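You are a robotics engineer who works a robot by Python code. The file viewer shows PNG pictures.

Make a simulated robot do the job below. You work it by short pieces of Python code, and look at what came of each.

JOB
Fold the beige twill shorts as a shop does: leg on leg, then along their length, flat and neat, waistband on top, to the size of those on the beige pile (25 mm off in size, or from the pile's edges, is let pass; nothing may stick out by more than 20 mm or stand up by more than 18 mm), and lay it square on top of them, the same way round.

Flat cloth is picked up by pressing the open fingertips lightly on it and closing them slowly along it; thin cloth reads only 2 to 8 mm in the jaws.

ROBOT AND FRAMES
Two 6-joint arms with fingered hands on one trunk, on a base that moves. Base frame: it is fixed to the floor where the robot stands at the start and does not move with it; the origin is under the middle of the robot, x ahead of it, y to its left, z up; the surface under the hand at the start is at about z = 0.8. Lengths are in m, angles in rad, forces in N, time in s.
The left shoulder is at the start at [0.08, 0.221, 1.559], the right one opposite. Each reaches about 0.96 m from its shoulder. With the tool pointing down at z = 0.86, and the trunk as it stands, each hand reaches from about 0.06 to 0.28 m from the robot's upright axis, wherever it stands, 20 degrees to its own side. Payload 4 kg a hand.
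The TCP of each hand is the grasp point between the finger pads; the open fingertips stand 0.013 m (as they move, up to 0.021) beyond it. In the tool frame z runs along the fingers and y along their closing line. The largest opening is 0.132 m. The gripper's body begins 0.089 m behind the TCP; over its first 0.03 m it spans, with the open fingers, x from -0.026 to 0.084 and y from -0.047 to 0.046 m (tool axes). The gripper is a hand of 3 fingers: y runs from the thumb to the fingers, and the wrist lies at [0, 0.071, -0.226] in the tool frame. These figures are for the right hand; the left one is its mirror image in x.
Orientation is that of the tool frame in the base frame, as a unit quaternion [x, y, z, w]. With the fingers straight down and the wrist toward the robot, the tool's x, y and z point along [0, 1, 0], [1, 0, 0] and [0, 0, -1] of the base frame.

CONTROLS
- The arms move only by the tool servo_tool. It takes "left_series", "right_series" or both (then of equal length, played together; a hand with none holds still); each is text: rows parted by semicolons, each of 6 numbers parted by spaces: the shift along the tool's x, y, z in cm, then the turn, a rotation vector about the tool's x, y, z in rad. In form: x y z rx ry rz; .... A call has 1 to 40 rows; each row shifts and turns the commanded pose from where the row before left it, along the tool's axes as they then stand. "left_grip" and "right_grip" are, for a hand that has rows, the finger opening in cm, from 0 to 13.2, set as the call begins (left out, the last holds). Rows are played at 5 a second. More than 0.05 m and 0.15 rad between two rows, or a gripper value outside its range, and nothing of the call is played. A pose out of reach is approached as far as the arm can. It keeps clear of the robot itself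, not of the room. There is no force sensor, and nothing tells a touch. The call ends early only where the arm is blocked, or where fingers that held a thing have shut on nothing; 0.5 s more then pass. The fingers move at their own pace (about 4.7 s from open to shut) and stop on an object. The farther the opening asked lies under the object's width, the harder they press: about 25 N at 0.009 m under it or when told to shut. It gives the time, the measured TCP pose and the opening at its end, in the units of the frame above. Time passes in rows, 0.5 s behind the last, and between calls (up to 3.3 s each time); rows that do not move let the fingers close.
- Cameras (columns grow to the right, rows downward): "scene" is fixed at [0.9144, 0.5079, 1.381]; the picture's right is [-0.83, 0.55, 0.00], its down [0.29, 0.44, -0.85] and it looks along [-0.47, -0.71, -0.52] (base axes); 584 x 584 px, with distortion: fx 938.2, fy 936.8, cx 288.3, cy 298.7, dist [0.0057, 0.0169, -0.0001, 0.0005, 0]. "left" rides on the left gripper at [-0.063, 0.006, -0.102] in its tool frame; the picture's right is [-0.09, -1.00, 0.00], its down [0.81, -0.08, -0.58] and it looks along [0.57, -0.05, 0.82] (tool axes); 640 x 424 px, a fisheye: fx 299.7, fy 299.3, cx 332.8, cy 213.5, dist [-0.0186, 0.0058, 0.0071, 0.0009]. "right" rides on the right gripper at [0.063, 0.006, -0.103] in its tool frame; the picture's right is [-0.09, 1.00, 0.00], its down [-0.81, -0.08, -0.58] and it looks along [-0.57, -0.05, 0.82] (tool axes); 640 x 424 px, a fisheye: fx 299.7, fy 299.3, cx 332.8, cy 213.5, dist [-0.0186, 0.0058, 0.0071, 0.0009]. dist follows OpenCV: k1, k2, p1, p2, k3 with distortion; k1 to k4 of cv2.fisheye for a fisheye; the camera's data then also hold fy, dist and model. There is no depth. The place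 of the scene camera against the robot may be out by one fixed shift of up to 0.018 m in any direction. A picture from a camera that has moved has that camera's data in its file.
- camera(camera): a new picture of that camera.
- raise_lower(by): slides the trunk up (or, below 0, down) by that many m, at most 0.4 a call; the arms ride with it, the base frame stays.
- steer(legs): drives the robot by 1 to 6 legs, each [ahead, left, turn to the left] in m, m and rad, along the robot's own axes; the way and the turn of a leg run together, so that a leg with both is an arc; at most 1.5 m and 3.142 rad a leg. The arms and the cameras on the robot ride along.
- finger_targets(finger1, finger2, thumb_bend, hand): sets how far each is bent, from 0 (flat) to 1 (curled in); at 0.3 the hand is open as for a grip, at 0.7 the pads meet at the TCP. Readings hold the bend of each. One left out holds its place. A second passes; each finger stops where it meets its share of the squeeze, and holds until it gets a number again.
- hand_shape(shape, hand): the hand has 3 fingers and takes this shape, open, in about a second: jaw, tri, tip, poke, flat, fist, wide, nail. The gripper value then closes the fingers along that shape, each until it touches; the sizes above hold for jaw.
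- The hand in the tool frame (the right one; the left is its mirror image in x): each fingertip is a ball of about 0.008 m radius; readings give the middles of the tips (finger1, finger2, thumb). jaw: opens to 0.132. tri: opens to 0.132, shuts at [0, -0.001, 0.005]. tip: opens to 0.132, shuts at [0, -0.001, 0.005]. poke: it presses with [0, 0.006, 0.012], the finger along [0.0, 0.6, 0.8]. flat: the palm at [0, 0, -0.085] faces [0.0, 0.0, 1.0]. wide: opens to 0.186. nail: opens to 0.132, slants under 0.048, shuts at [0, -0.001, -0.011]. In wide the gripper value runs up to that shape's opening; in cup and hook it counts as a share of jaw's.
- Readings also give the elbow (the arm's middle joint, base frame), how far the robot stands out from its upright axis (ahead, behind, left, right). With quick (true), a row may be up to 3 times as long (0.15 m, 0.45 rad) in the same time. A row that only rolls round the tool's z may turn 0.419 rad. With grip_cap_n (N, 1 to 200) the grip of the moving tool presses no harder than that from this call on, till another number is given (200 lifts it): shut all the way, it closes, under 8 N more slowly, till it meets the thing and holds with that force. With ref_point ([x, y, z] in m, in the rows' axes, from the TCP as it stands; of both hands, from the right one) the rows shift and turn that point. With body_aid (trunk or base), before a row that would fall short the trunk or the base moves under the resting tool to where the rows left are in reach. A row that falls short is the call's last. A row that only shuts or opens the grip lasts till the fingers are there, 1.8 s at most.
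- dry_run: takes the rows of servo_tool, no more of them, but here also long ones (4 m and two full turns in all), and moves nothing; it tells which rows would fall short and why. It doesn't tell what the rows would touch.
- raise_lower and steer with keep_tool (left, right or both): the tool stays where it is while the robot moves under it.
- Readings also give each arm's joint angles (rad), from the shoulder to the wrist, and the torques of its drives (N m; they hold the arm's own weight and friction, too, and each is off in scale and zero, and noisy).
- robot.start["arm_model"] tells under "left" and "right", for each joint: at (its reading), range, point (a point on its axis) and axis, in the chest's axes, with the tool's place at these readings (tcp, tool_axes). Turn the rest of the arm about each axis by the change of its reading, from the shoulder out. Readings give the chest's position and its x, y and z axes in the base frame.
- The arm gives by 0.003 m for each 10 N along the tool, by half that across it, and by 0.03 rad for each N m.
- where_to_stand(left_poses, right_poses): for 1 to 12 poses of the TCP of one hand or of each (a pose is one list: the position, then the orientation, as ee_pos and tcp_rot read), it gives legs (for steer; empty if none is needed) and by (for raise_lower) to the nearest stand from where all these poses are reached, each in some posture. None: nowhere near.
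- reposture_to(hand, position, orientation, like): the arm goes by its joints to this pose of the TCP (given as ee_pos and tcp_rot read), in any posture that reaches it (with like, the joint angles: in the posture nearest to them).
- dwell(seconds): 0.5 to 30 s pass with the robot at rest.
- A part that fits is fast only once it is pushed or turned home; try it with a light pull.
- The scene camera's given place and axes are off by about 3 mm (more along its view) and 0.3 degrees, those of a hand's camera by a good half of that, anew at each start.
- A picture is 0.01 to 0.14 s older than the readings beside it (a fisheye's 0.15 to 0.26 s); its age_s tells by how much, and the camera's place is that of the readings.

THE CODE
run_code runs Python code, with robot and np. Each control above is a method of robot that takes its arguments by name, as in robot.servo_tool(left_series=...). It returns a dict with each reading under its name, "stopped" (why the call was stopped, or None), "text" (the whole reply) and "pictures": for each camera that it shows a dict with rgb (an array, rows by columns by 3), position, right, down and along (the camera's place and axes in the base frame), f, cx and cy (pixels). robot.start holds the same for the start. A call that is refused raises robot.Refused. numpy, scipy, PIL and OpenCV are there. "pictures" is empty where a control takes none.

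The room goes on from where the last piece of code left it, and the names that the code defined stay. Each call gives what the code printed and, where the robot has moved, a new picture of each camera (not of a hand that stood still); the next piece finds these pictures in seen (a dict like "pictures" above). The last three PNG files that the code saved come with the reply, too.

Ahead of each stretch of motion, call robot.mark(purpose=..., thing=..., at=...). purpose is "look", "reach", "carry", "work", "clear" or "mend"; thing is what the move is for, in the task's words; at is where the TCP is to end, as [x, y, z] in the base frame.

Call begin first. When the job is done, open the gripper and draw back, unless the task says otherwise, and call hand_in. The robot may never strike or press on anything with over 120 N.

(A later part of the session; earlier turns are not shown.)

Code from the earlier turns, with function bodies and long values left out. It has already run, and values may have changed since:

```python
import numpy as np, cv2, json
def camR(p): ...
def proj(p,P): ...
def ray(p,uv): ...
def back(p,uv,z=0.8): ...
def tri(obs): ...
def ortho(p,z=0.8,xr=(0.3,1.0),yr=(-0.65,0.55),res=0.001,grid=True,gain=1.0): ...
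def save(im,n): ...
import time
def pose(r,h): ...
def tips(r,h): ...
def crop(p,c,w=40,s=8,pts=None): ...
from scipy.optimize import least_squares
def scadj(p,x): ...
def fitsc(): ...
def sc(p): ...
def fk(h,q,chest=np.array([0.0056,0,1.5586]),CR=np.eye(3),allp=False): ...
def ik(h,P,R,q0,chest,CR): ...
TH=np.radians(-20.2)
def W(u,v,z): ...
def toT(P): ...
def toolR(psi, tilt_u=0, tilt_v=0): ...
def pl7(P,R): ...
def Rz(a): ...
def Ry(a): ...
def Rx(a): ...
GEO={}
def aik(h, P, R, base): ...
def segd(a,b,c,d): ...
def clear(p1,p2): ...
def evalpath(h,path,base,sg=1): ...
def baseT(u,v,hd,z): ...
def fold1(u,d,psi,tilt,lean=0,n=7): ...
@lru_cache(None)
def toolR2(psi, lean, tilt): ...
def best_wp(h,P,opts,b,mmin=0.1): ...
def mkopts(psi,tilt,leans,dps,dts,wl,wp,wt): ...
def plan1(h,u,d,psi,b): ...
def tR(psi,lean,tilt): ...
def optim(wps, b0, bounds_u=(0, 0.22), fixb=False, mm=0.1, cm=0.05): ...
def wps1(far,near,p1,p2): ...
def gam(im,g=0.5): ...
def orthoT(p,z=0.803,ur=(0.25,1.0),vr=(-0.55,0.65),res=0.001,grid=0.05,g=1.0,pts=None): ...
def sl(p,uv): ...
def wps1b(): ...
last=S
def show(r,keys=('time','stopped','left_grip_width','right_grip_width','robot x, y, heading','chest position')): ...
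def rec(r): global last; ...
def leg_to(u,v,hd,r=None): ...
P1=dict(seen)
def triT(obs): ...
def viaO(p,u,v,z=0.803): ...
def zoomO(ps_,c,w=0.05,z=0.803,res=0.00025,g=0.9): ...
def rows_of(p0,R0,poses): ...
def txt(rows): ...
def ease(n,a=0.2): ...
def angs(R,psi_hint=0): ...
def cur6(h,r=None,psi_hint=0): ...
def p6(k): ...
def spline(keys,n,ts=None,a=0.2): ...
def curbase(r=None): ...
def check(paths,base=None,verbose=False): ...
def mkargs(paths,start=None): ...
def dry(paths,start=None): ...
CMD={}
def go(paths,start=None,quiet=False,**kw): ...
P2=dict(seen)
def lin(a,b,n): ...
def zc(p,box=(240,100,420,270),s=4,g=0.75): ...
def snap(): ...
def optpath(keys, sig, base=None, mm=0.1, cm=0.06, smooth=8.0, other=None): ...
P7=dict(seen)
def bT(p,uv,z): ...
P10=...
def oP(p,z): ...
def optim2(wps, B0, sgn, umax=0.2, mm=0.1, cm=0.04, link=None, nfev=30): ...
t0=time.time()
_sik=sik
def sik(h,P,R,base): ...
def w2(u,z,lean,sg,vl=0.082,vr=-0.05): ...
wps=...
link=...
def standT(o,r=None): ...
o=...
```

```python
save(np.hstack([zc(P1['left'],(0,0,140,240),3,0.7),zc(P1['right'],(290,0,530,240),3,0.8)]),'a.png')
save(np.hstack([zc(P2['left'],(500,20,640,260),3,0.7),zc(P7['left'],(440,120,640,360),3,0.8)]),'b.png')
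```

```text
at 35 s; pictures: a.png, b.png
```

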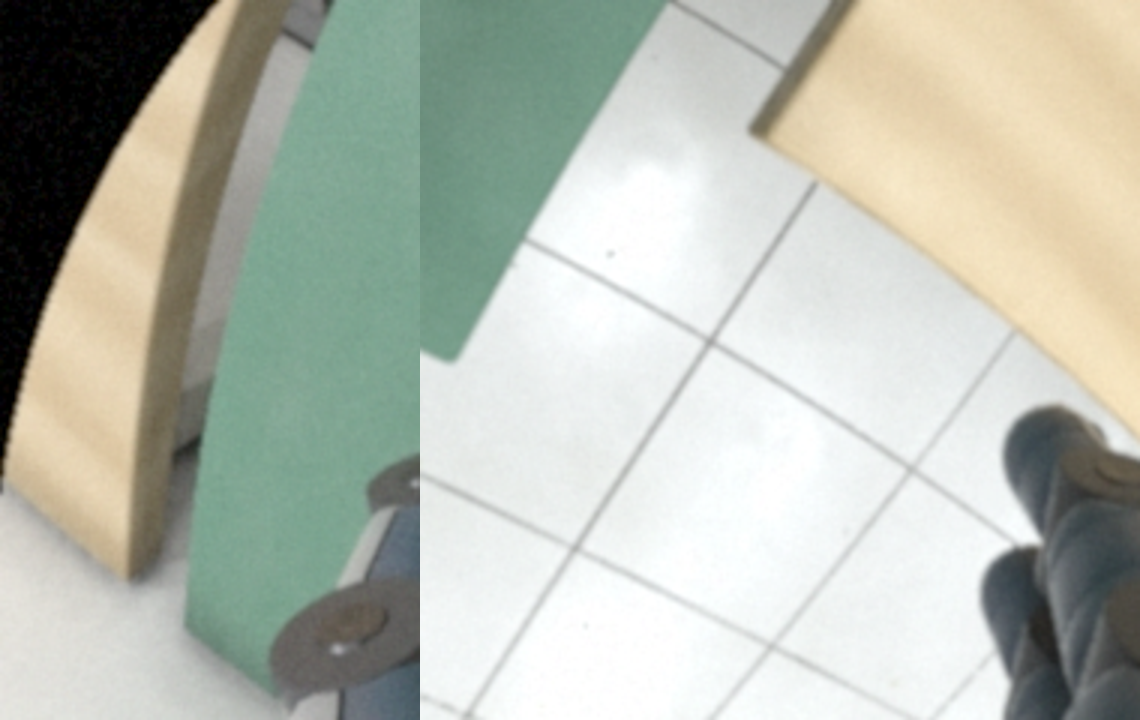

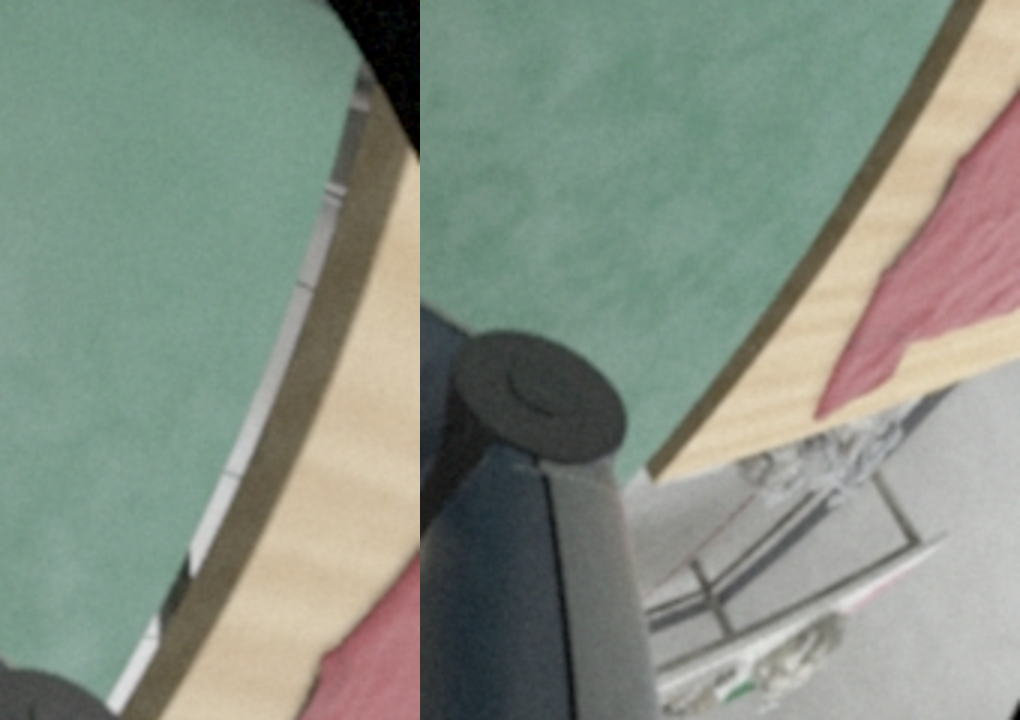

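```python
SA=(0.25,-0.245,17.0)
def arcbases(lg,n=6,z=None):
    x,y,th,cz=curbase();out=[]
    for f in np.linspace(0,1,n):
        t=lg[2]*f;d=Rz(th+t/2)@np.array([lg[0]*f,lg[1]*f,0])*np.sinc(t/2/np.pi);out.append((x+d[0],y+d[1],th+t,z or cz))
    return out
lg=leg_to(*SA);BS=arcbases(lg)
for b in BS:
    p=toT([b[0],b[1],0]);a=b[2]-TH;print(p.round(3),round(np.degrees(a)),'column corner',round(p[0]-0.06*np.cos(a)+0.13*abs(np.sin(a)),3))
tg={'left':np.array([0.882,0.082,0.95,180,0,0]),'right':np.array([0.882,-0.05,0.95,180,0,0])}
sg=np.array([.1,.1,.15,40,25,25])
def ev(x):
    r=list(x);ks={h:tg[h]+x[6*i:6*i+6]*sg for i,h in enumerate(tg)};inf=[]
    for b in BS:
        pts={};m=[]
        for h in ks:
            q,mg,pt=sik(h,*p6(ks[h]),b);q7=q[6]*GEO[h]['s']
            if q7<-1: q7+=2*np.pi
            mg[6]=3-q7;r+=list(30*np.minimum(mg-0.15,0));pts[h]=pt;m.append(q.round(2).tolist())
        c=clear(pts['left'],pts['right']);r.append(100*min(c-0.06,0));inf.append((m,round(c,3)))
    r+=[50*min(ks[h][2]-0.93,0) for h in ks]
    return np.array(r),ks,inf
x0=np.zeros(12);x0[3]=x0[9]=-1;x0[6]=-1
s=least_squares(lambda x:ev(x)[0],x0);r,KI,inf=ev(s.x);print(r@r,{h:KI[h].round(3) for h in KI})
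for i in inf: print(i)
```

```text
[0.181 0.058 0.   ] -55 column corner 0.254
[ 0.163 -0.006  0.   ] -41 column corner 0.203
[ 0.161 -0.072  0.   ] -26 column corner 0.165
[ 0.176 -0.137  0.   ] -12 column corner 0.144
[ 0.206 -0.196  0.   ] 3 column corner 0.152
[ 0.25  -0.245  0.   ] 17 column corner 0.231
1.1787913863913668 {'left': array([  0.882,   0.098,   0.941, 163.723,   1.464,  -2.112]), 'right': array([  0.81 ,  -0.06 ,   1.009, 175.406,  13.062,   2.185])}
([[0.99, 0.07, 0.0, 1.86, 0.24, -1.24, 2.85], [-1.08, 0.84, 0.0, 0.8, -0.18, -0.72, -2.85]], np.float64(0.078))
([[0.75, 0.18, 0.0, 1.73, 0.25, -1.21, 2.83], [-0.97, 0.77, 0.0, 0.93, -0.32, -0.82, -2.66]], np.float64(0.078))
([[0.54, 0.28, 0.0, 1.59, 0.28, -1.19, 2.78], [-0.87, 0.68, 0.0, 1.1, -0.44, -0.95, -2.52]], np.float64(0.078))
([[0.33, 0.37, 0.0, 1.46, 0.32, -1.16, 2.72], [-0.78, 0.56, 0.0, 1.29, -0.54, -1.09, -2.41]], np.float64(0.075))
([[0.14, 0.45, 0.0, 1.33, 0.36, -1.14, 2.64], [-0.68, 0.44, 0.0, 1.5, -0.62, -1.24, -2.32]], np.float64(0.068))
([[-0.05, 0.52, 0.0, 1.23, 0.41, -1.12, 2.56], [-0.59, 0.31, 0.0, 1.7, -0.71, -1.39, -2.24]], np.float64(0.06))
at 35 s; pictures: none, as the robot has not moved
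```

```python
def optfree(keys,sig,base=None,mm=0.12,cm=0.06,zmin=None,sm=(.03,.03,.03,12,10,10)):
    base=base or curbase();hs=list(keys);K=len(keys[hs[0]])
    def ev(x):
        x=x.reshape(len(hs),K,6);r=[x.ravel()];out={};pts={}
        for j,h in enumerate(hs):
            dv=x[j]*np.array(sig[h]);k=np.array(keys[h],float)+dv;out[h]=k;pts[h]=[]
            r.append((np.diff(k,2,axis=0)/np.array(sm)).ravel())
            for i,kk in enumerate(k):
                q,mg,pt=sik(h,*p6(kk),base);pts[h].append(pt);r.append(30*np.minimum(mg-mm,0)*(0<i<K-1))
            if zmin: r.append(100*np.minimum(k[1:-1,2]-zmin,0))
        if len(hs)==2: r.append([100*min(clear(a,b)-cm,0) for a,b in zip(pts['left'][1:-1],pts['right'][1:-1])])
        return np.concatenate(r),out
    s=least_squares(lambda x:ev(x)[0],np.zeros(len(hs)*K*6),max_nfev=20)
    print('cost',round(2*s.cost,2));return ev(s.x)[1]
L0,R0_=cur6('left',psi_hint=90),cur6('right',psi_hint=-90)
KI={'left':np.array([0.882,0.098,0.94,163,1,-2]),'right':np.array([0.81,-0.06,1.0,172,13,2])}
K=9;KL=np.linspace(L0,KI['left'],K);KR=np.linspace(R0_,KI['right'],K)
f=np.linspace(0,1,K);KR[:,0]-=0.08*np.sin(np.pi*f);KR[:,1]-=0.10*np.sin(np.pi*f)
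sg=np.tile([.1,.1,.08,10,25,25],(K,1));sg[0]=sg[-1]=0
KK=optfree({'left':KL,'right':KR},{'left':sg*0.5,'right':sg},zmin=0.9,cm=0.05)
print(KK['left'].round(3));print(KK['right'].round(3))
paths={h:spline(KK[h],38,a=0.06) for h in KK}
check(paths)
for h in paths:
    rw=rows_of(*pose(last,h),[p6(k) for k in paths[h]]);print(np.linalg.norm(rw[:,3:],axis=1).max())
```

```text
cost 12.06
[[  0.879   0.139   0.901  92.112   5.047 -21.721]
 [  0.893   0.139   0.905 100.346  -0.276 -20.685]
 [  0.894   0.134   0.91  109.609  -0.277 -18.178]
 [  0.891   0.129   0.915 118.642   0.822 -15.431]
 [  0.887   0.123   0.92  127.482   1.56  -12.792]
 [  0.884   0.116   0.925 136.394   2.052  -9.969]
 [  0.882   0.11    0.93  145.277   1.993  -7.182]
 [  0.882   0.104   0.935 154.141   1.575  -4.542]
 [  0.882   0.098   0.94  163.      1.     -2.   ]]
[[  0.449   0.254   0.9   -90.831   9.92  -14.105]
 [  0.446   0.167   0.9   -59.55   25.766  -5.186]
 [  0.466   0.089   0.902 -26.296  33.247   1.782]
 [  0.503   0.022   0.908   7.087  35.863   7.524]
 [  0.551  -0.028   0.921  40.442  33.508  10.87 ]
 [  0.608  -0.056   0.941  73.37   27.238   9.978]
 [  0.671  -0.066   0.961 106.275  21.249   7.218]
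 [  0.739  -0.066   0.981 139.146  16.623   4.437]
 [  0.81   -0.06    1.    172.     13.      2.   ]]
margins {'left': (0.164, 37, 6), 'right': (0.092, 16, 5)} clear 0.019 max dq {'left': np.float64(0.04), 'right': np.float64(0.16)}
0.04090005582608542
0.1347850456213609
at 35 s; pictures: none, as the robot has not moved
```

```python
d=robot.dry_run(**mkargs(paths))['text'];print(d)
if d.startswith('every row'):
    robot.mark(purpose='reach',thing='waistband of the beige twill shorts',at=W(0.88,0.08,0.82).round(3).tolist())
    r=go(paths,left_grip=5.2,right_grip=5.2)
```

```text
every row is in reach
left fingertips at the last pose, as now bent (base frame): [[0.851, -0.189, 0.934], [0.836, -0.209, 0.935], [0.881, -0.227, 0.937]]
right fingertips at the last pose, as now bent (base frame): [[0.716, -0.336, 0.99], [0.727, -0.315, 0.991], [0.761, -0.347, 1.002]]
left err [ 0.0006 -0.      0.     -0.1008  0.1121 -0.1583]
right err [ 0.0002  0.0002 -0.0003  0.1925 -0.0843  0.146 ]
{'time': 44.1, 'stopped': None, 'left_grip_width': 0.0518, 'right_grip_width': 0.0518, 'robot x, y, heading': [0.1903, -0.0082, -1.319], 'chest position': [0.1934, -0.0106, 1.4467]}
  left T [0.8826 0.098  0.94  ] y [-0.96  0.29 -0.03] z [ 0.02 -0.04 -1.  ] q [ 0.99  0.08  0.    1.87  0.25 -1.25  2.84] tq [-1.04, 10.83, -1.29, 6.11, 0.02, 0.26, 0.3]
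     tipsT [[0.8544, 0.1192, 0.9337], [0.8471, 0.0959, 0.9343], [0.9157, 0.0877, 0.9372]] bend [0.54, 0.54, 0.54]
  right T [ 0.8102 -0.0598  0.9997] y [-0.97  0.14 -0.22] z [ 0.22  0.04 -0.97] q [-1.08  0.84  0.    0.79 -0.24 -0.73 -2.75] tq [1.52, 21.09, -0.74, 5.13, -0.27, 0.85, 0.08]
     tipsT [[0.7773, -0.0669, 0.9866], [0.7797, -0.0426, 0.9881], [0.8443, -0.0646, 1.0034]] bend [0.54, 0.54, 0.54]
at 44 s; pictures: scene, right, left
```

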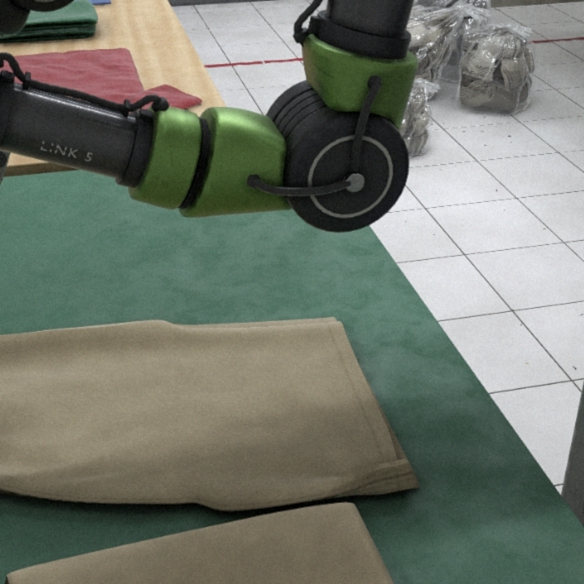

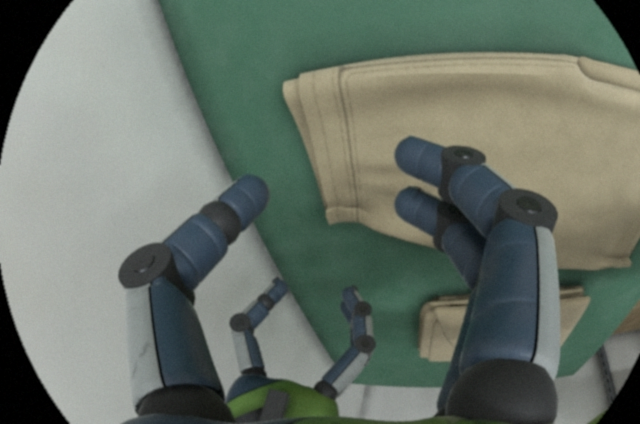

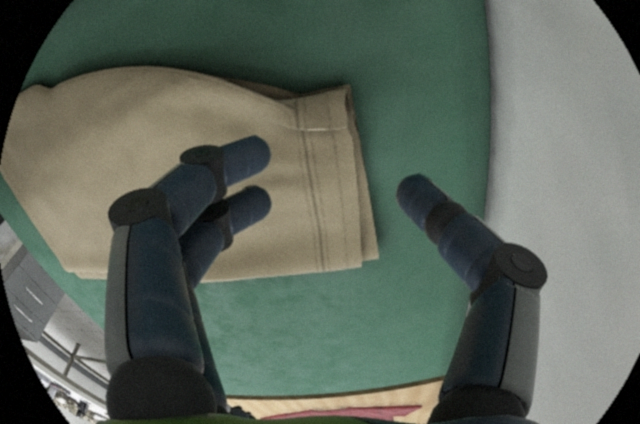

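```python
P11=dict(seen)
lg=leg_to(*SA);print(lg)
r=rec(robot.steer(legs=[lg],keep_tool='both'));show(r)
x,y,th=r['robot x, y, heading'];print(toT([x,y,0]),np.degrees(th-TH))
save(np.hstack([orthoT(P11['left'],z=0.815,vr=(-0.15,0.3),ur=(0.38,0.98),res=0.0008,g=0.8),orthoT(P11['right'],z=0.815,vr=(-0.15,0.55),ur=(0.38,0.98),res=0.0008,g=0.8)]),'b.png')
```

```text
[0.1758054614940371, -0.2820258701634754, 1.2631494639361813]
{'time': 54.8, 'stopped': None, 'left_grip_width': 0.0518, 'right_grip_width': 0.0518, 'robot x, y, heading': [0.1534, -0.319, -0.039], 'chest position': [0.1561, -0.3174, 1.4467]}
  left T [0.8793 0.108  0.9401] y [-0.96  0.27 -0.02] z [ 0.02 -0.04 -1.  ] q [-0.05  0.52  0.    1.23  0.4  -1.14  2.56] tq [-0.96, 20.84, -1.63, 5.25, 0.22, 0.27, 0.24]
     tipsT [[0.8507, 0.1286, 0.934], [0.8438, 0.1052, 0.9345], [0.9126, 0.0984, 0.9372]] bend [0.54, 0.54, 0.54]
  right T [ 0.8087 -0.0506  1.0007] y [-0.97  0.13 -0.22] z [ 0.22  0.04 -0.97] q [-0.61  0.31  0.    1.68 -0.73 -1.42 -2.18] tq [1.94, 13.54, -0.78, 5.76, -0.6, 0.57, 0.24]
     tipsT [[0.7759, -0.0581, 0.9876], [0.778, -0.0338, 0.9891], [0.8428, -0.0549, 1.0045]] bend [0.54, 0.54, 0.54]
[ 0.25411496 -0.24641053  0.        ] 17.96546459898979
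at 55 s; pictures: scene, right, left, b.png
```

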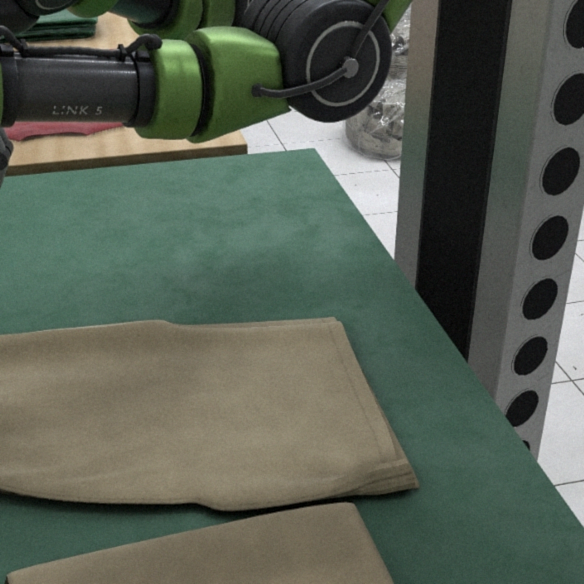

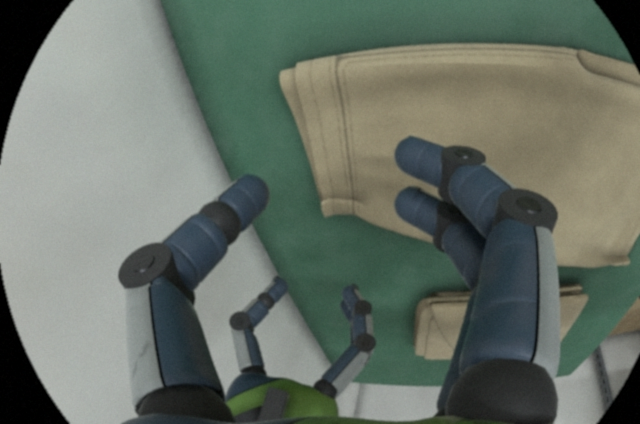

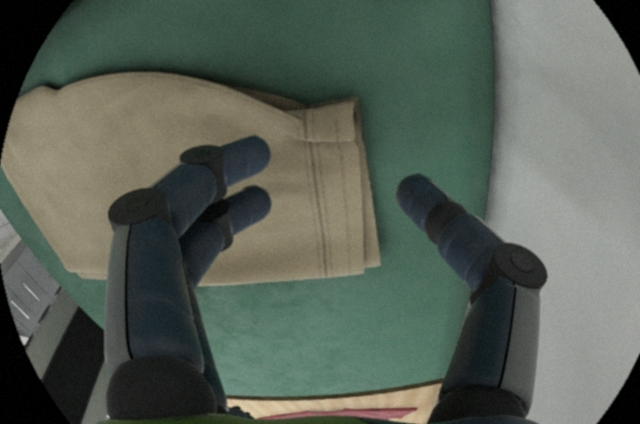

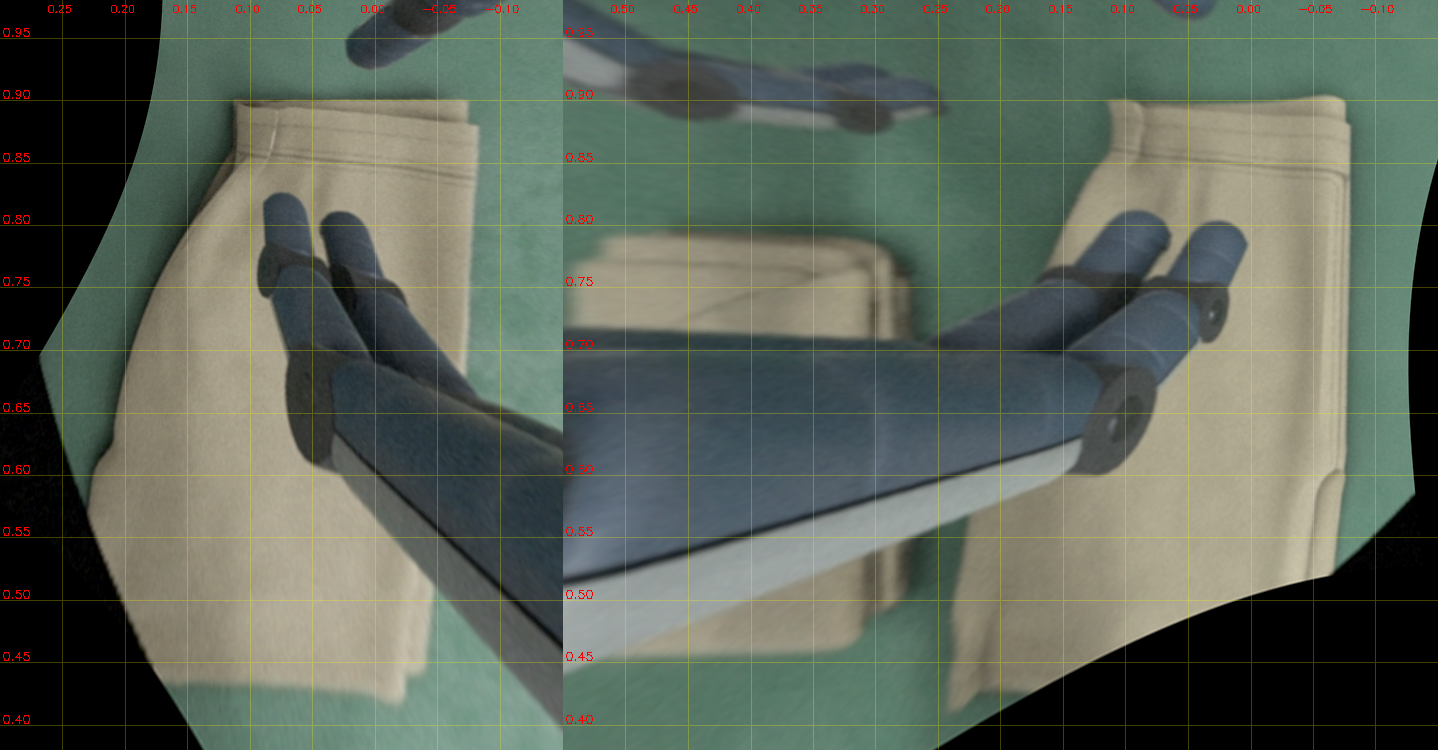

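```python
P12=dict(seen)
save(zc(P12['left'],(230,70,420,300),5,0.7),'a.png')
save(zc(P12['right'],(260,30,450,240),5,0.8),'b.png')
save(zc(P12['right'],(440,20,640,300),4,0.8),'c.png')
```

```text
at 55 s; pictures: a.png, b.png, c.png
```

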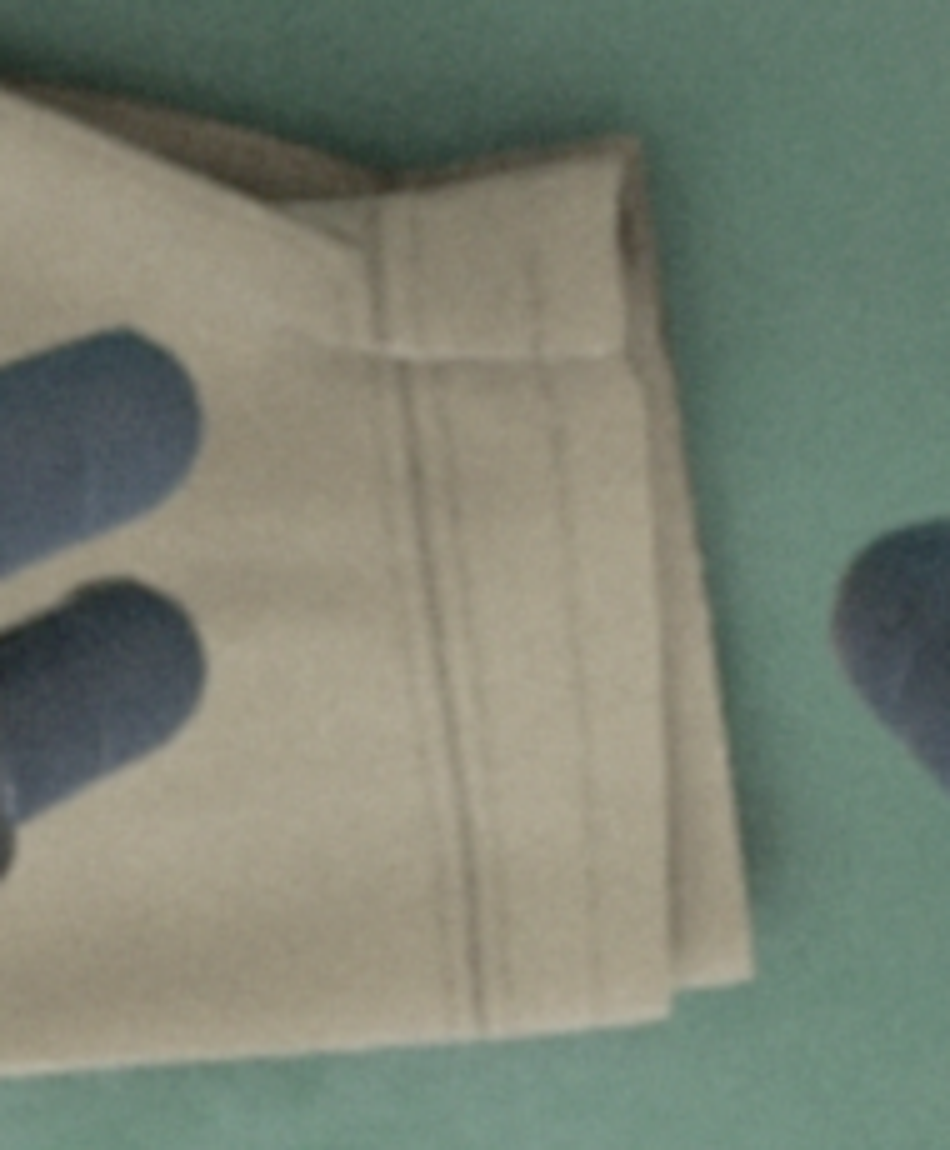

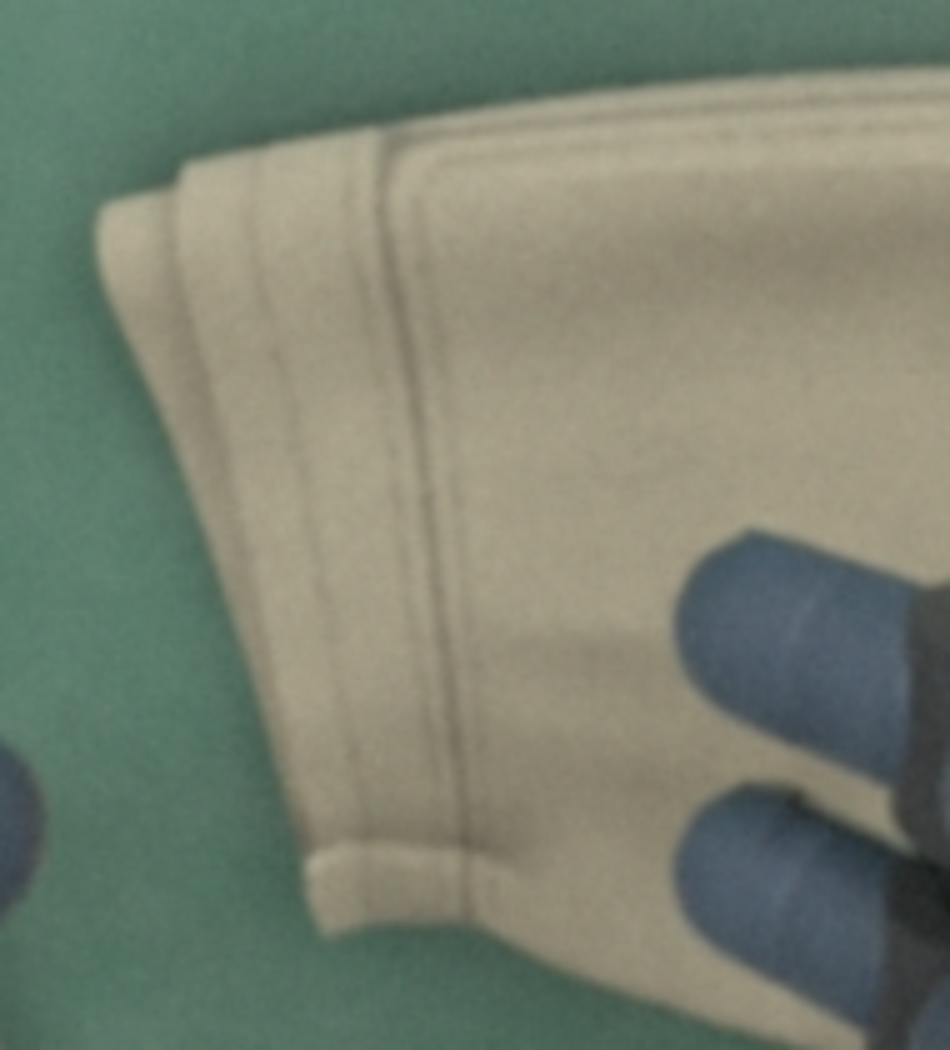

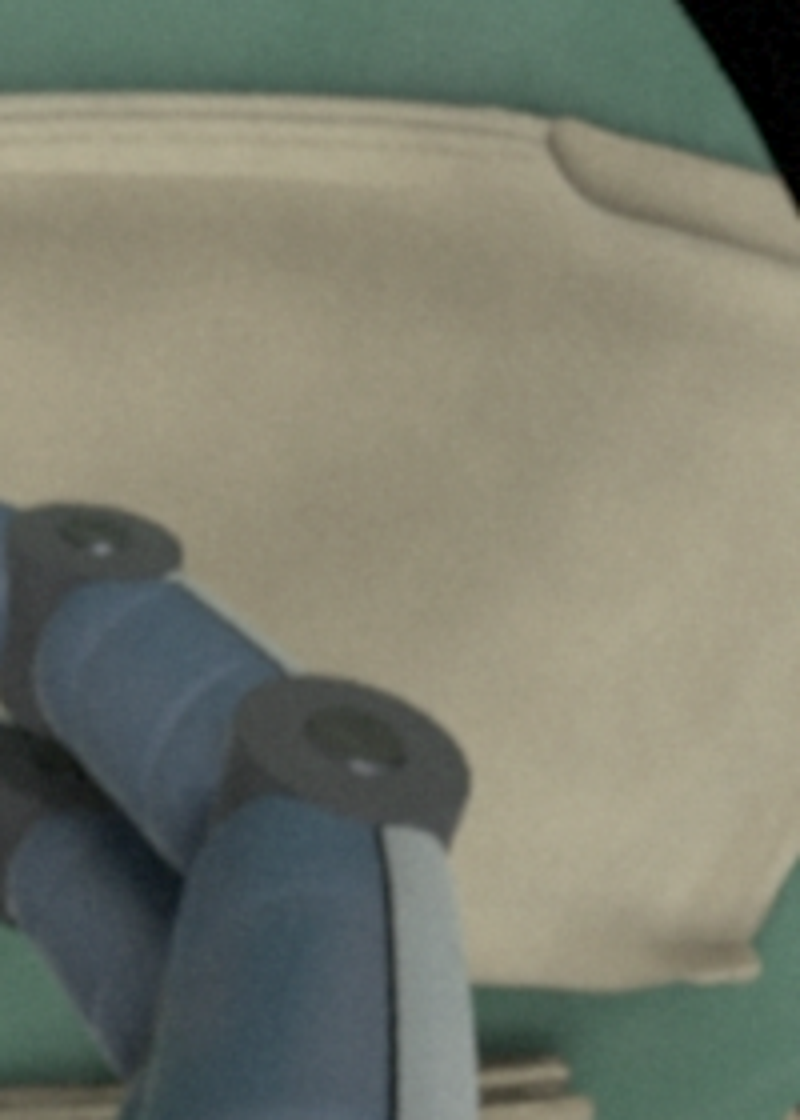

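```python
l,r_=P12['left'],P12['right']
A=lambda x,y:(l,(230+x/5-.4,70+y/5-.4));B=lambda x,y:(r_,(260+x/5-.4,30+y/5-.4))
print('crease at band seam',triT([A(385,352),B(465,848)]))
print('crease at edge',triT([A(622,352),B(312,856)]))
l10=P10['left'];C=lambda x,y:(l10,(280+x/3-.33,80+y/3-.33))
print('crease tip 3 views',triT([A(622,352),B(312,856),C(281,113)]))
print('crease seam 3 views',triT([A(385,352),B(465,848),C(236,257)]))
print('lower corner',triT([A(638,140),C(137,54)]))
# heights along the band seam: intersect the seam's plane from the left-P10 view with rays from P12 views
def height_on_curve(pa,uva,pb,curve):
    zs=np.linspace(0.8,0.86,241);X=np.array([back(pa,uva,z) for z in zs]);q=proj(pb,X);c=np.array(curve,float)
    t=np.linspace(0,len(c)-1,400);cc=np.c_[np.interp(t,range(len(c)),c[:,0]),np.interp(t,range(len(c)),c[:,1])]
    d=np.linalg.norm(q[:,None]-cc[None],axis=2).min(1);i=d.argmin();return toT(X[i]).round(4),round(d[i],1)
cur=[C(*p)[1] for p in((250,243),(330,252),(400,262),(460,268),(520,276),(570,290),(620,307))]
for p in((385,200),(395,280),(407,350),(425,500),(445,680),(460,790)): print(p,height_on_curve(*B(*p),l10,cur))
```

```text
crease at band seam (array([0.8556, 0.0854, 0.8176]), array([0.0001, 0.0001]))
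crease at edge (array([0.892 , 0.0808, 0.8235]), array([0.0009, 0.0009]))
crease tip 3 views (array([0.8928, 0.0806, 0.8231]), array([0.0003, 0.0017, 0.0016]))
crease seam 3 views (array([0.856 , 0.0845, 0.8186]), array([0.0012, 0.0008, 0.0018]))
lower corner (array([0.9019, 0.1078, 0.8007]), array([0.0002, 0.0002]))
(385, 200) (array([ 0.8407, -0.0664,  0.8188]), np.float64(0.1))
(395, 280) (array([ 0.8435, -0.0493,  0.8145]), np.float64(0.1))
(407, 350) (array([ 0.8454, -0.0332,  0.81  ]), np.float64(0.1))
(425, 500) (array([0.849 , 0.0004, 0.8095]), np.float64(0.0))
(445, 680) (array([0.8535, 0.0443, 0.8098]), np.float64(0.1))
(460, 790) (array([0.8559, 0.0744, 0.8095]), np.float64(1.1))
at 55 s; pictures: none, as the robot has not moved
```

```python
def tcp_for(tipT,tip_tool,a):
    R=tR(*a);return np.r_[np.array(tipT)-toT(R@np.array(tip_tool)),a]
lead=(-0.0125,0.034,0.0048)
L0,R0_=cur6('left',psi_hint=170),cur6('right',psi_hint=170)
a=(168,8,-10)
KL=[L0,tcp_for((0.875,0.062,0.86),lead,a),tcp_for((0.877,0.058,0.8225),lead,a),tcp_for((0.877,0.085,0.8215),lead,a),tcp_for((0.877,0.108,0.8245),lead,a),tcp_for((0.877,0.128,0.836),lead,a),np.array([0.885,0.105,0.87,175,0,-3])]
eR=np.array([0.8805,-0.05,0.85,180,-4,0])
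KR=[R0_,[0.83,-0.10,0.95,176,8,4],[0.85,-0.11,0.90,178,4,5],[0.86,-0.10,0.88,179,2,4],[0.87,-0.085,0.865,180,0,3],[0.877,-0.065,0.855,180,-2,1],eR]
ts=[0,.2,.35,.52,.68,.82,1]
paths={'left':spline(KL,22,ts=ts,a=0.05),'right':spline(KR,22,ts=ts,a=0.05)}
print(np.round(KL,3));check(paths);dry(paths)
for h,v in(('left',0.088),('right',-0.048)):
    for k in([0.8805,v,0.817,180,-5.5,0],[0.857,v,0.817,180,-12,0]): print(h,sik(h,*p6(k),curbase())[1].round(2))
```

```text
[[  0.879   0.108   0.94  164.083   0.889  -2.076]
 [  0.905   0.045   0.872 168.      8.    -10.   ]
 [  0.907   0.041   0.835 168.      8.    -10.   ]
 [  0.907   0.068   0.834 168.      8.    -10.   ]
 [  0.907   0.091   0.837 168.      8.    -10.   ]
 [  0.907   0.111   0.848 168.      8.    -10.   ]
 [  0.885   0.105   0.87  175.      0.     -3.   ]]
margins {'left': (0.114, 15, 7), 'right': (0.227, 21, 7)} clear 0.051 max dq {'left': np.float64(0.14), 'right': np.float64(0.07)}
every row is in reach
left fingertips at the last pose, as now bent (base frame): [[0.841, -0.181, 0.864], [0.831, -0.203, 0.865], [0.899, -0.222, 0.866]]
right fingertips at the last pose, as now bent (base frame): [[0.773, -0.349, 0.847], [0.781, -0.327, 0.847], [0.842, -0.362, 0.844]]
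left [1.73 1.52 0.57 0.63 2.71 1.29 0.12 0.05 1.43 1.41]
left [1.73 1.51 0.69 0.63 2.75 1.17 0.09 0.05 1.44 1.42]
right [1.46 1.52 0.75 0.63 2.36 1.11 0.82 0.05 1.44 1.41]
right [1.46 1.51 0.82 0.63 2.47 1.03 0.75 0.05 1.44 1.42]
at 55 s; pictures: scene
```

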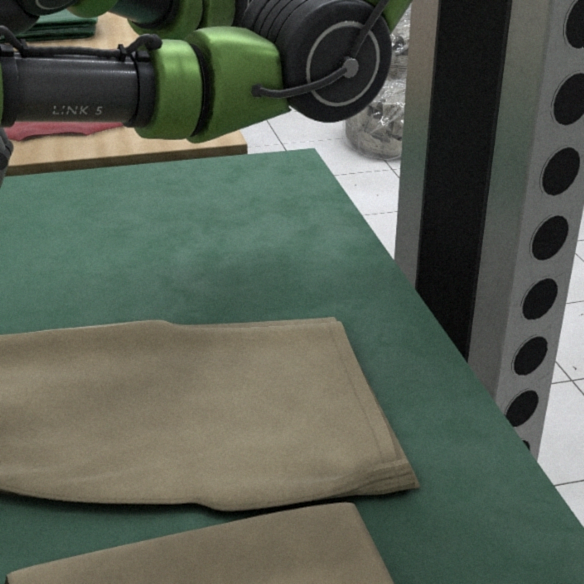

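```python
robot.mark(purpose='work',thing='beige twill shorts: smooth the waist corner',at=W(0.885,0.105,0.87).round(3).tolist())
go(paths)
P13=snap()
save(np.hstack([zc(P13['left'],(200,60,460,320),3,0.7),zc(P13['right'],(200,60,460,320),3,0.75)]),'a.png')
save(np.hstack([orthoT(P13[c],z=0.812,vr=(-0.11,0.17),ur=(0.78,0.95),res=0.0004,grid=0.02,g=0.8) for c in('left','right')]),'b.png')
```

```text
left err [-0.      0.0003 -0.0004 -0.1183 -0.1204  0.206 ]
right err [ 0.      0.0008  0.0001 -0.1044 -0.0665  0.1851]
{'time': 60.4, 'stopped': None, 'left_grip_width': 0.0521, 'right_grip_width': 0.0518, 'robot x, y, heading': [0.1533, -0.319, -0.039], 'chest position': [0.1565, -0.3174, 1.4467]}
  left T [0.885  0.1053 0.8696] y [-1.    0.09 -0.  ] z [-0.   -0.05 -1.  ] q [-0.08  0.54  0.    1.    0.31 -0.9   2.72] tq [-0.84, 21.05, -1.42, 5.59, 0.18, 0.2, 0.24]
     tipsT [[0.8529, 0.1201, 0.864], [0.8505, 0.0959, 0.865], [0.9194, 0.102, 0.8659]] bend [0.54, 0.54, 0.54]
  right T [ 0.8805 -0.0492  0.8501] y [-1.    0.    0.07] z [-0.07  0.   -1.  ] q [-0.42  0.57  0.    0.91 -0.47 -1.03 -2.26] tq [1.71, 17.76, -0.23, 4.71, -0.37, 0.47, 0.12]
     tipsT [[0.8466, -0.0613, 0.8474], [0.8459, -0.0369, 0.8475], [0.9146, -0.0492, 0.8439]] bend [0.54, 0.54, 0.54]
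at 60 s; pictures: scene, right, left, a.png, b.png
```

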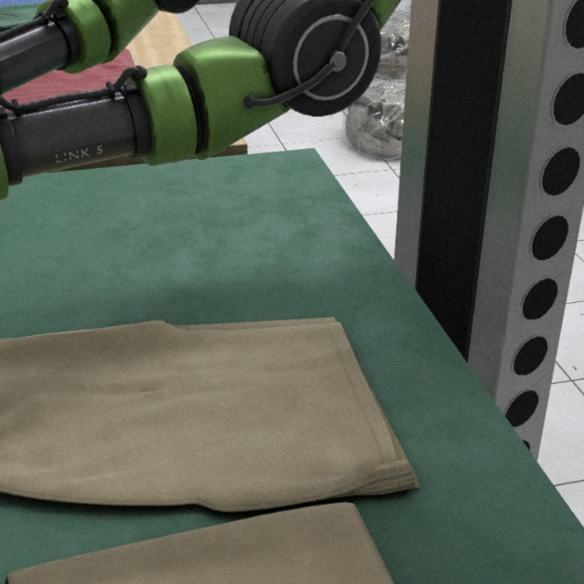

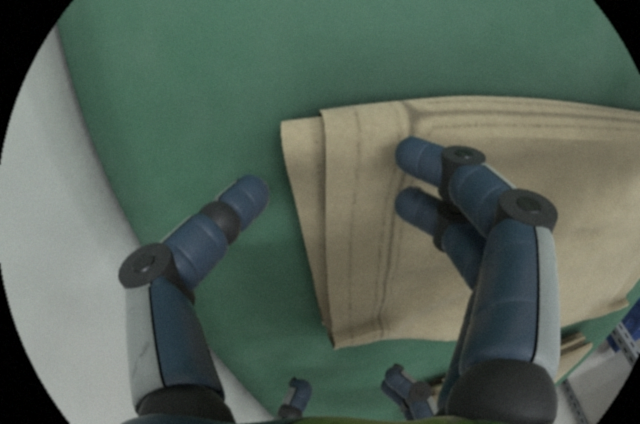

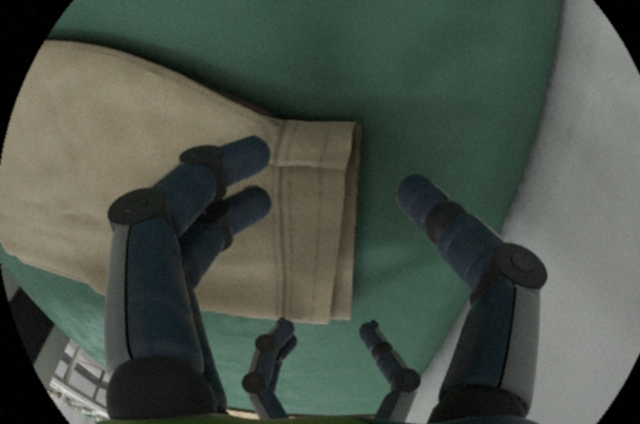

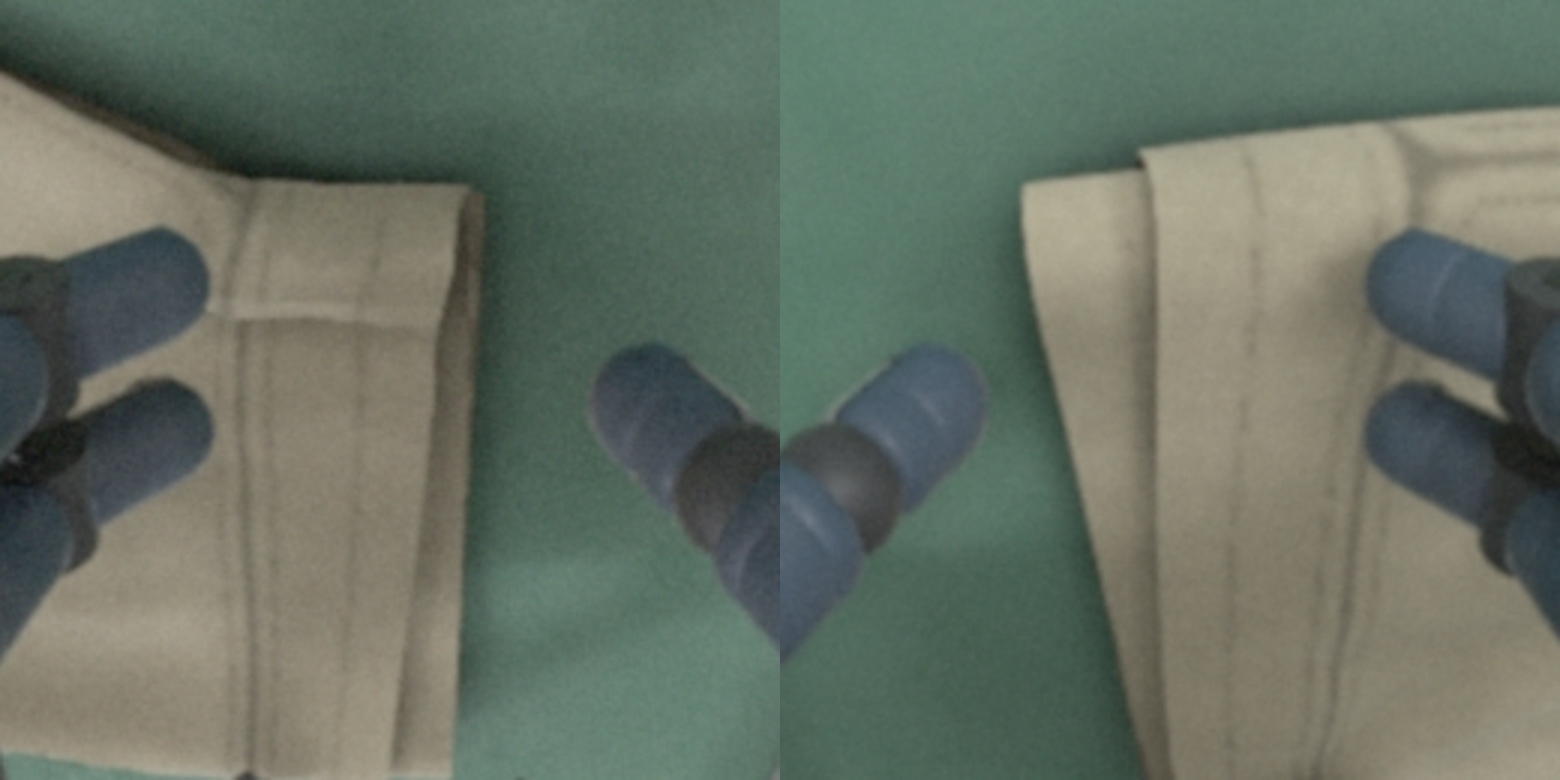

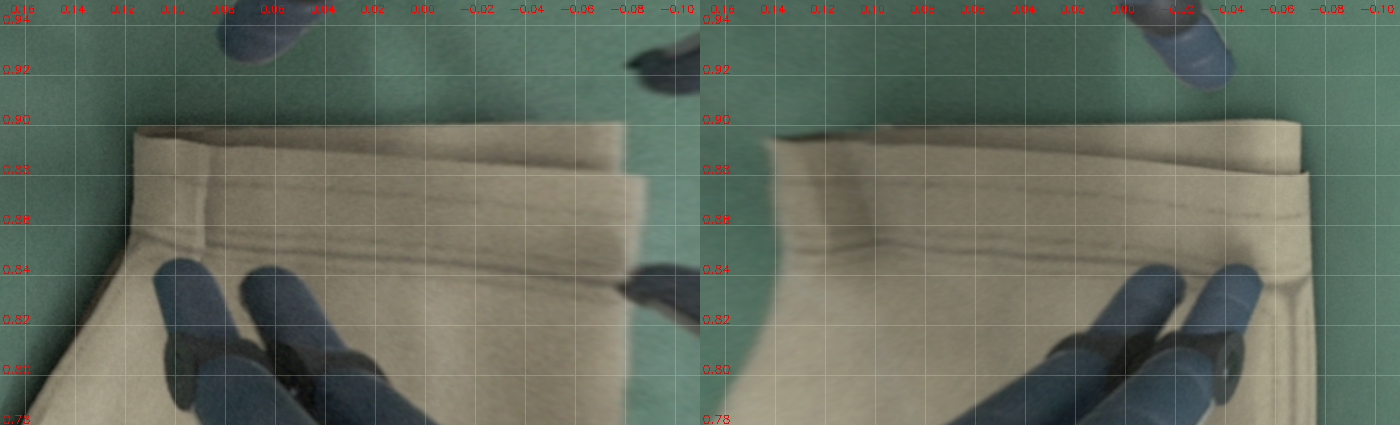

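```python
robot.mark(purpose='reach',thing='waistband of the beige twill shorts (pinch)',at=W(0.86,0.088,0.817).round(3).tolist())
L0,R0_=cur6('left',psi_hint=180),cur6('right',psi_hint=180)
gL=np.array([0.880,0.088,0.8165,178,-5.5,0]);gR=np.array([0.880,-0.046,0.8165,180,-5.5,0])
mL=gL.copy();mL[2]=0.835;mR=gR.copy();mR[2]=0.832
paths={'left':spline([L0,mL,gL],8,ts=[0,.6,1],a=0.35),'right':spline([R0_,mR,gR],8,ts=[0,.6,1],a=0.35)}
check(paths);d=robot.dry_run(**mkargs(paths))['text'];print(d)
if d.startswith('every row'): go(paths)
```

```text
margins {'left': (0.05, 7, 7), 'right': (0.039, 7, 7)} clear 0.024 max dq {'left': np.float64(0.06), 'right': np.float64(0.04)}
every row is in reach
left fingertips at the last pose, as now bent (base frame): [[0.829, -0.197, 0.815], [0.82, -0.219, 0.815], [0.888, -0.234, 0.809]]
right fingertips at the last pose, as now bent (base frame): [[0.774, -0.346, 0.815], [0.782, -0.324, 0.815], [0.842, -0.359, 0.809]]
left err [ 0.0008 -0.0006  0.0012  0.0901  0.2513 -0.0242]
right err [ 0.0002  0.0003  0.0012 -0.0914  0.0926 -0.1359]
{'time': 62.3, 'stopped': None, 'left_grip_width': 0.0521, 'right_grip_width': 0.0518, 'robot x, y, heading': [0.1533, -0.319, -0.039], 'chest position': [0.1558, -0.3176, 1.4468]}
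  left T [0.8808 0.0874 0.8177] y [-1.    0.03  0.09] z [-0.09 -0.   -1.  ] q [-0.14  0.63  0.    0.7   0.18 -0.74  2.84] tq [-1.78, 20.32, -1.16, 4.35, 0.19, 0.13, 0.38]
     tipsT [[0.8476, 0.1007, 0.8158], [0.8466, 0.0763, 0.8157], [0.9149, 0.0863, 0.8108]] bend [0.54, 0.54, 0.54]
  right T [ 0.8802 -0.0457  0.8177] y [-1.    0.    0.09] z [-0.09 -0.   -1.  ] q [-0.42  0.65  0.    0.68 -0.5  -0.91 -2.18] tq [0.95, 17.58, -0.43, 3.34, -0.18, 0.52, 0.31]
     tipsT [[0.8463, -0.0578, 0.8158], [0.8455, -0.0334, 0.8158], [0.9141, -0.0457, 0.8107]] bend [0.54, 0.54, 0.54]
at 62 s; pictures: scene, right, left
```

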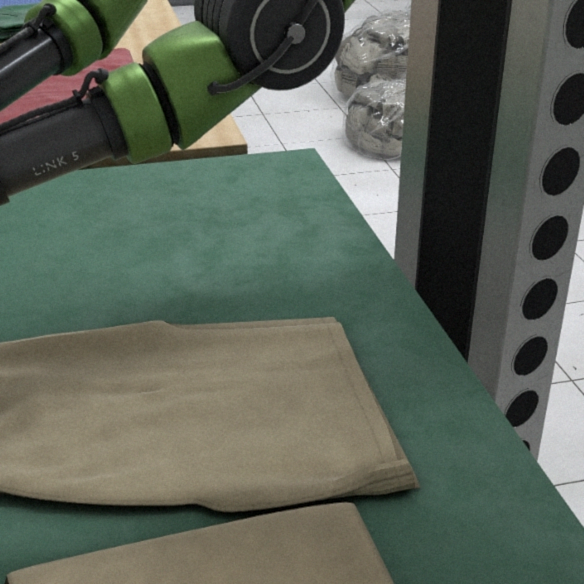

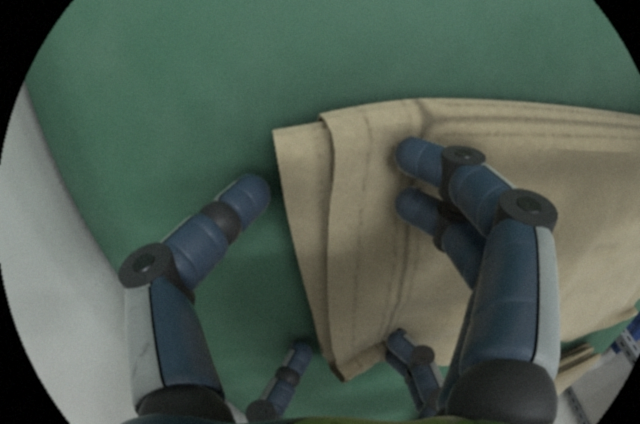

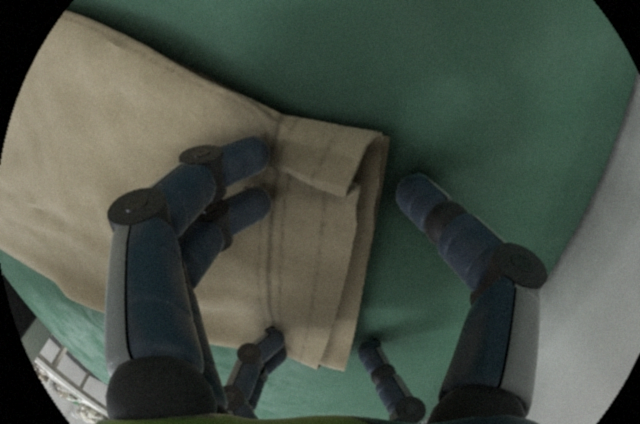

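```python
st=dict(CMD);paths={}
for h in st:
    k0=st[h];f0=k0[:3]+toT(tR(*k0[3:])@np.array([0,0.034,0.0048]));pp=[]
    for f in list(np.linspace(0,1,8)[1:])+[1,1]:
        w=0.052-0.040*f;a=(k0[3],-5.5-5.5*f,0);pp.append(tcp_for(f0,(0,w/2+0.008,0.0048-0.001*f),a))
    paths[h]=np.array(pp)
print(paths['right'].round(4)[[0,3,6]]);check(paths)
go(paths,start=st,left_grip=0,right_grip=0,grip_cap_n=16);print(last['left_fingertips'],last['right_fingertips'])
P14=snap();save(np.hstack([zc(P14['left']),zc(P14['right'])]),'a.png')
```

```text
[[  0.8772  -0.046    0.8162 180.      -6.2857   0.    ]
 [  0.8686  -0.046    0.8158 180.      -8.6429   0.    ]
 [  0.8602  -0.046    0.816  180.     -11.       0.    ]]
margins {'left': (0.046, 5, 7), 'right': (0.038, 0, 7)} clear 0.024 max dq {'left': np.float64(0.01), 'right': np.float64(0.01)}
left err [ 0.0002 -0.0008  0.0024 -0.166   0.232   0.017 ]
right err [0.0001 0.0012 0.0032 0.3093 0.086  0.1697]
{'time': 64.6, 'stopped': None, 'left_grip_width': 0.0083, 'right_grip_width': 0.0013, 'robot x, y, heading': [0.1532, -0.3189, -0.039], 'chest position': [0.1541, -0.3173, 1.4468]}
  left T [0.8604 0.0879 0.8184] y [-0.98  0.04  0.19] z [-0.19  0.   -0.98] q [-0.14  0.65  0.    0.69  0.14 -0.84  2.86] tq [-1.44, 19.17, -1.66, 2.75, 0.01, 0.28, 0.26]
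     tipsT [[0.8514, 0.1003, 0.8141], [0.8501, 0.0763, 0.8152], [0.8782, 0.0871, 0.81]] bend [0.7, 0.69, 0.64]
  right T [ 0.8603 -0.0448  0.8192] y [-0.98 -0.01  0.19] z [-0.19  0.   -0.98] q [-0.41  0.65  0.    0.68 -0.4  -0.97 -2.26] tq [3.07, 15.63, -0.19, 2.89, -0.43, 0.55, 0.03]
     tipsT [[0.8465, -0.0578, 0.8153], [0.8487, -0.0334, 0.814], [0.8721, -0.0447, 0.8116]] bend [0.67, 0.68, 0.69]
[[-0.0121, 0.0085, 0.0059], [0.0119, 0.009, 0.0051], [0.0001, -0.0191, 0.0049]] [[0.0129, 0.0129, 0.0064], [-0.0114, 0.0103, 0.0073], [0.0, -0.013, 0.0052]]
at 65 s; pictures: scene, right, left, a.png
```

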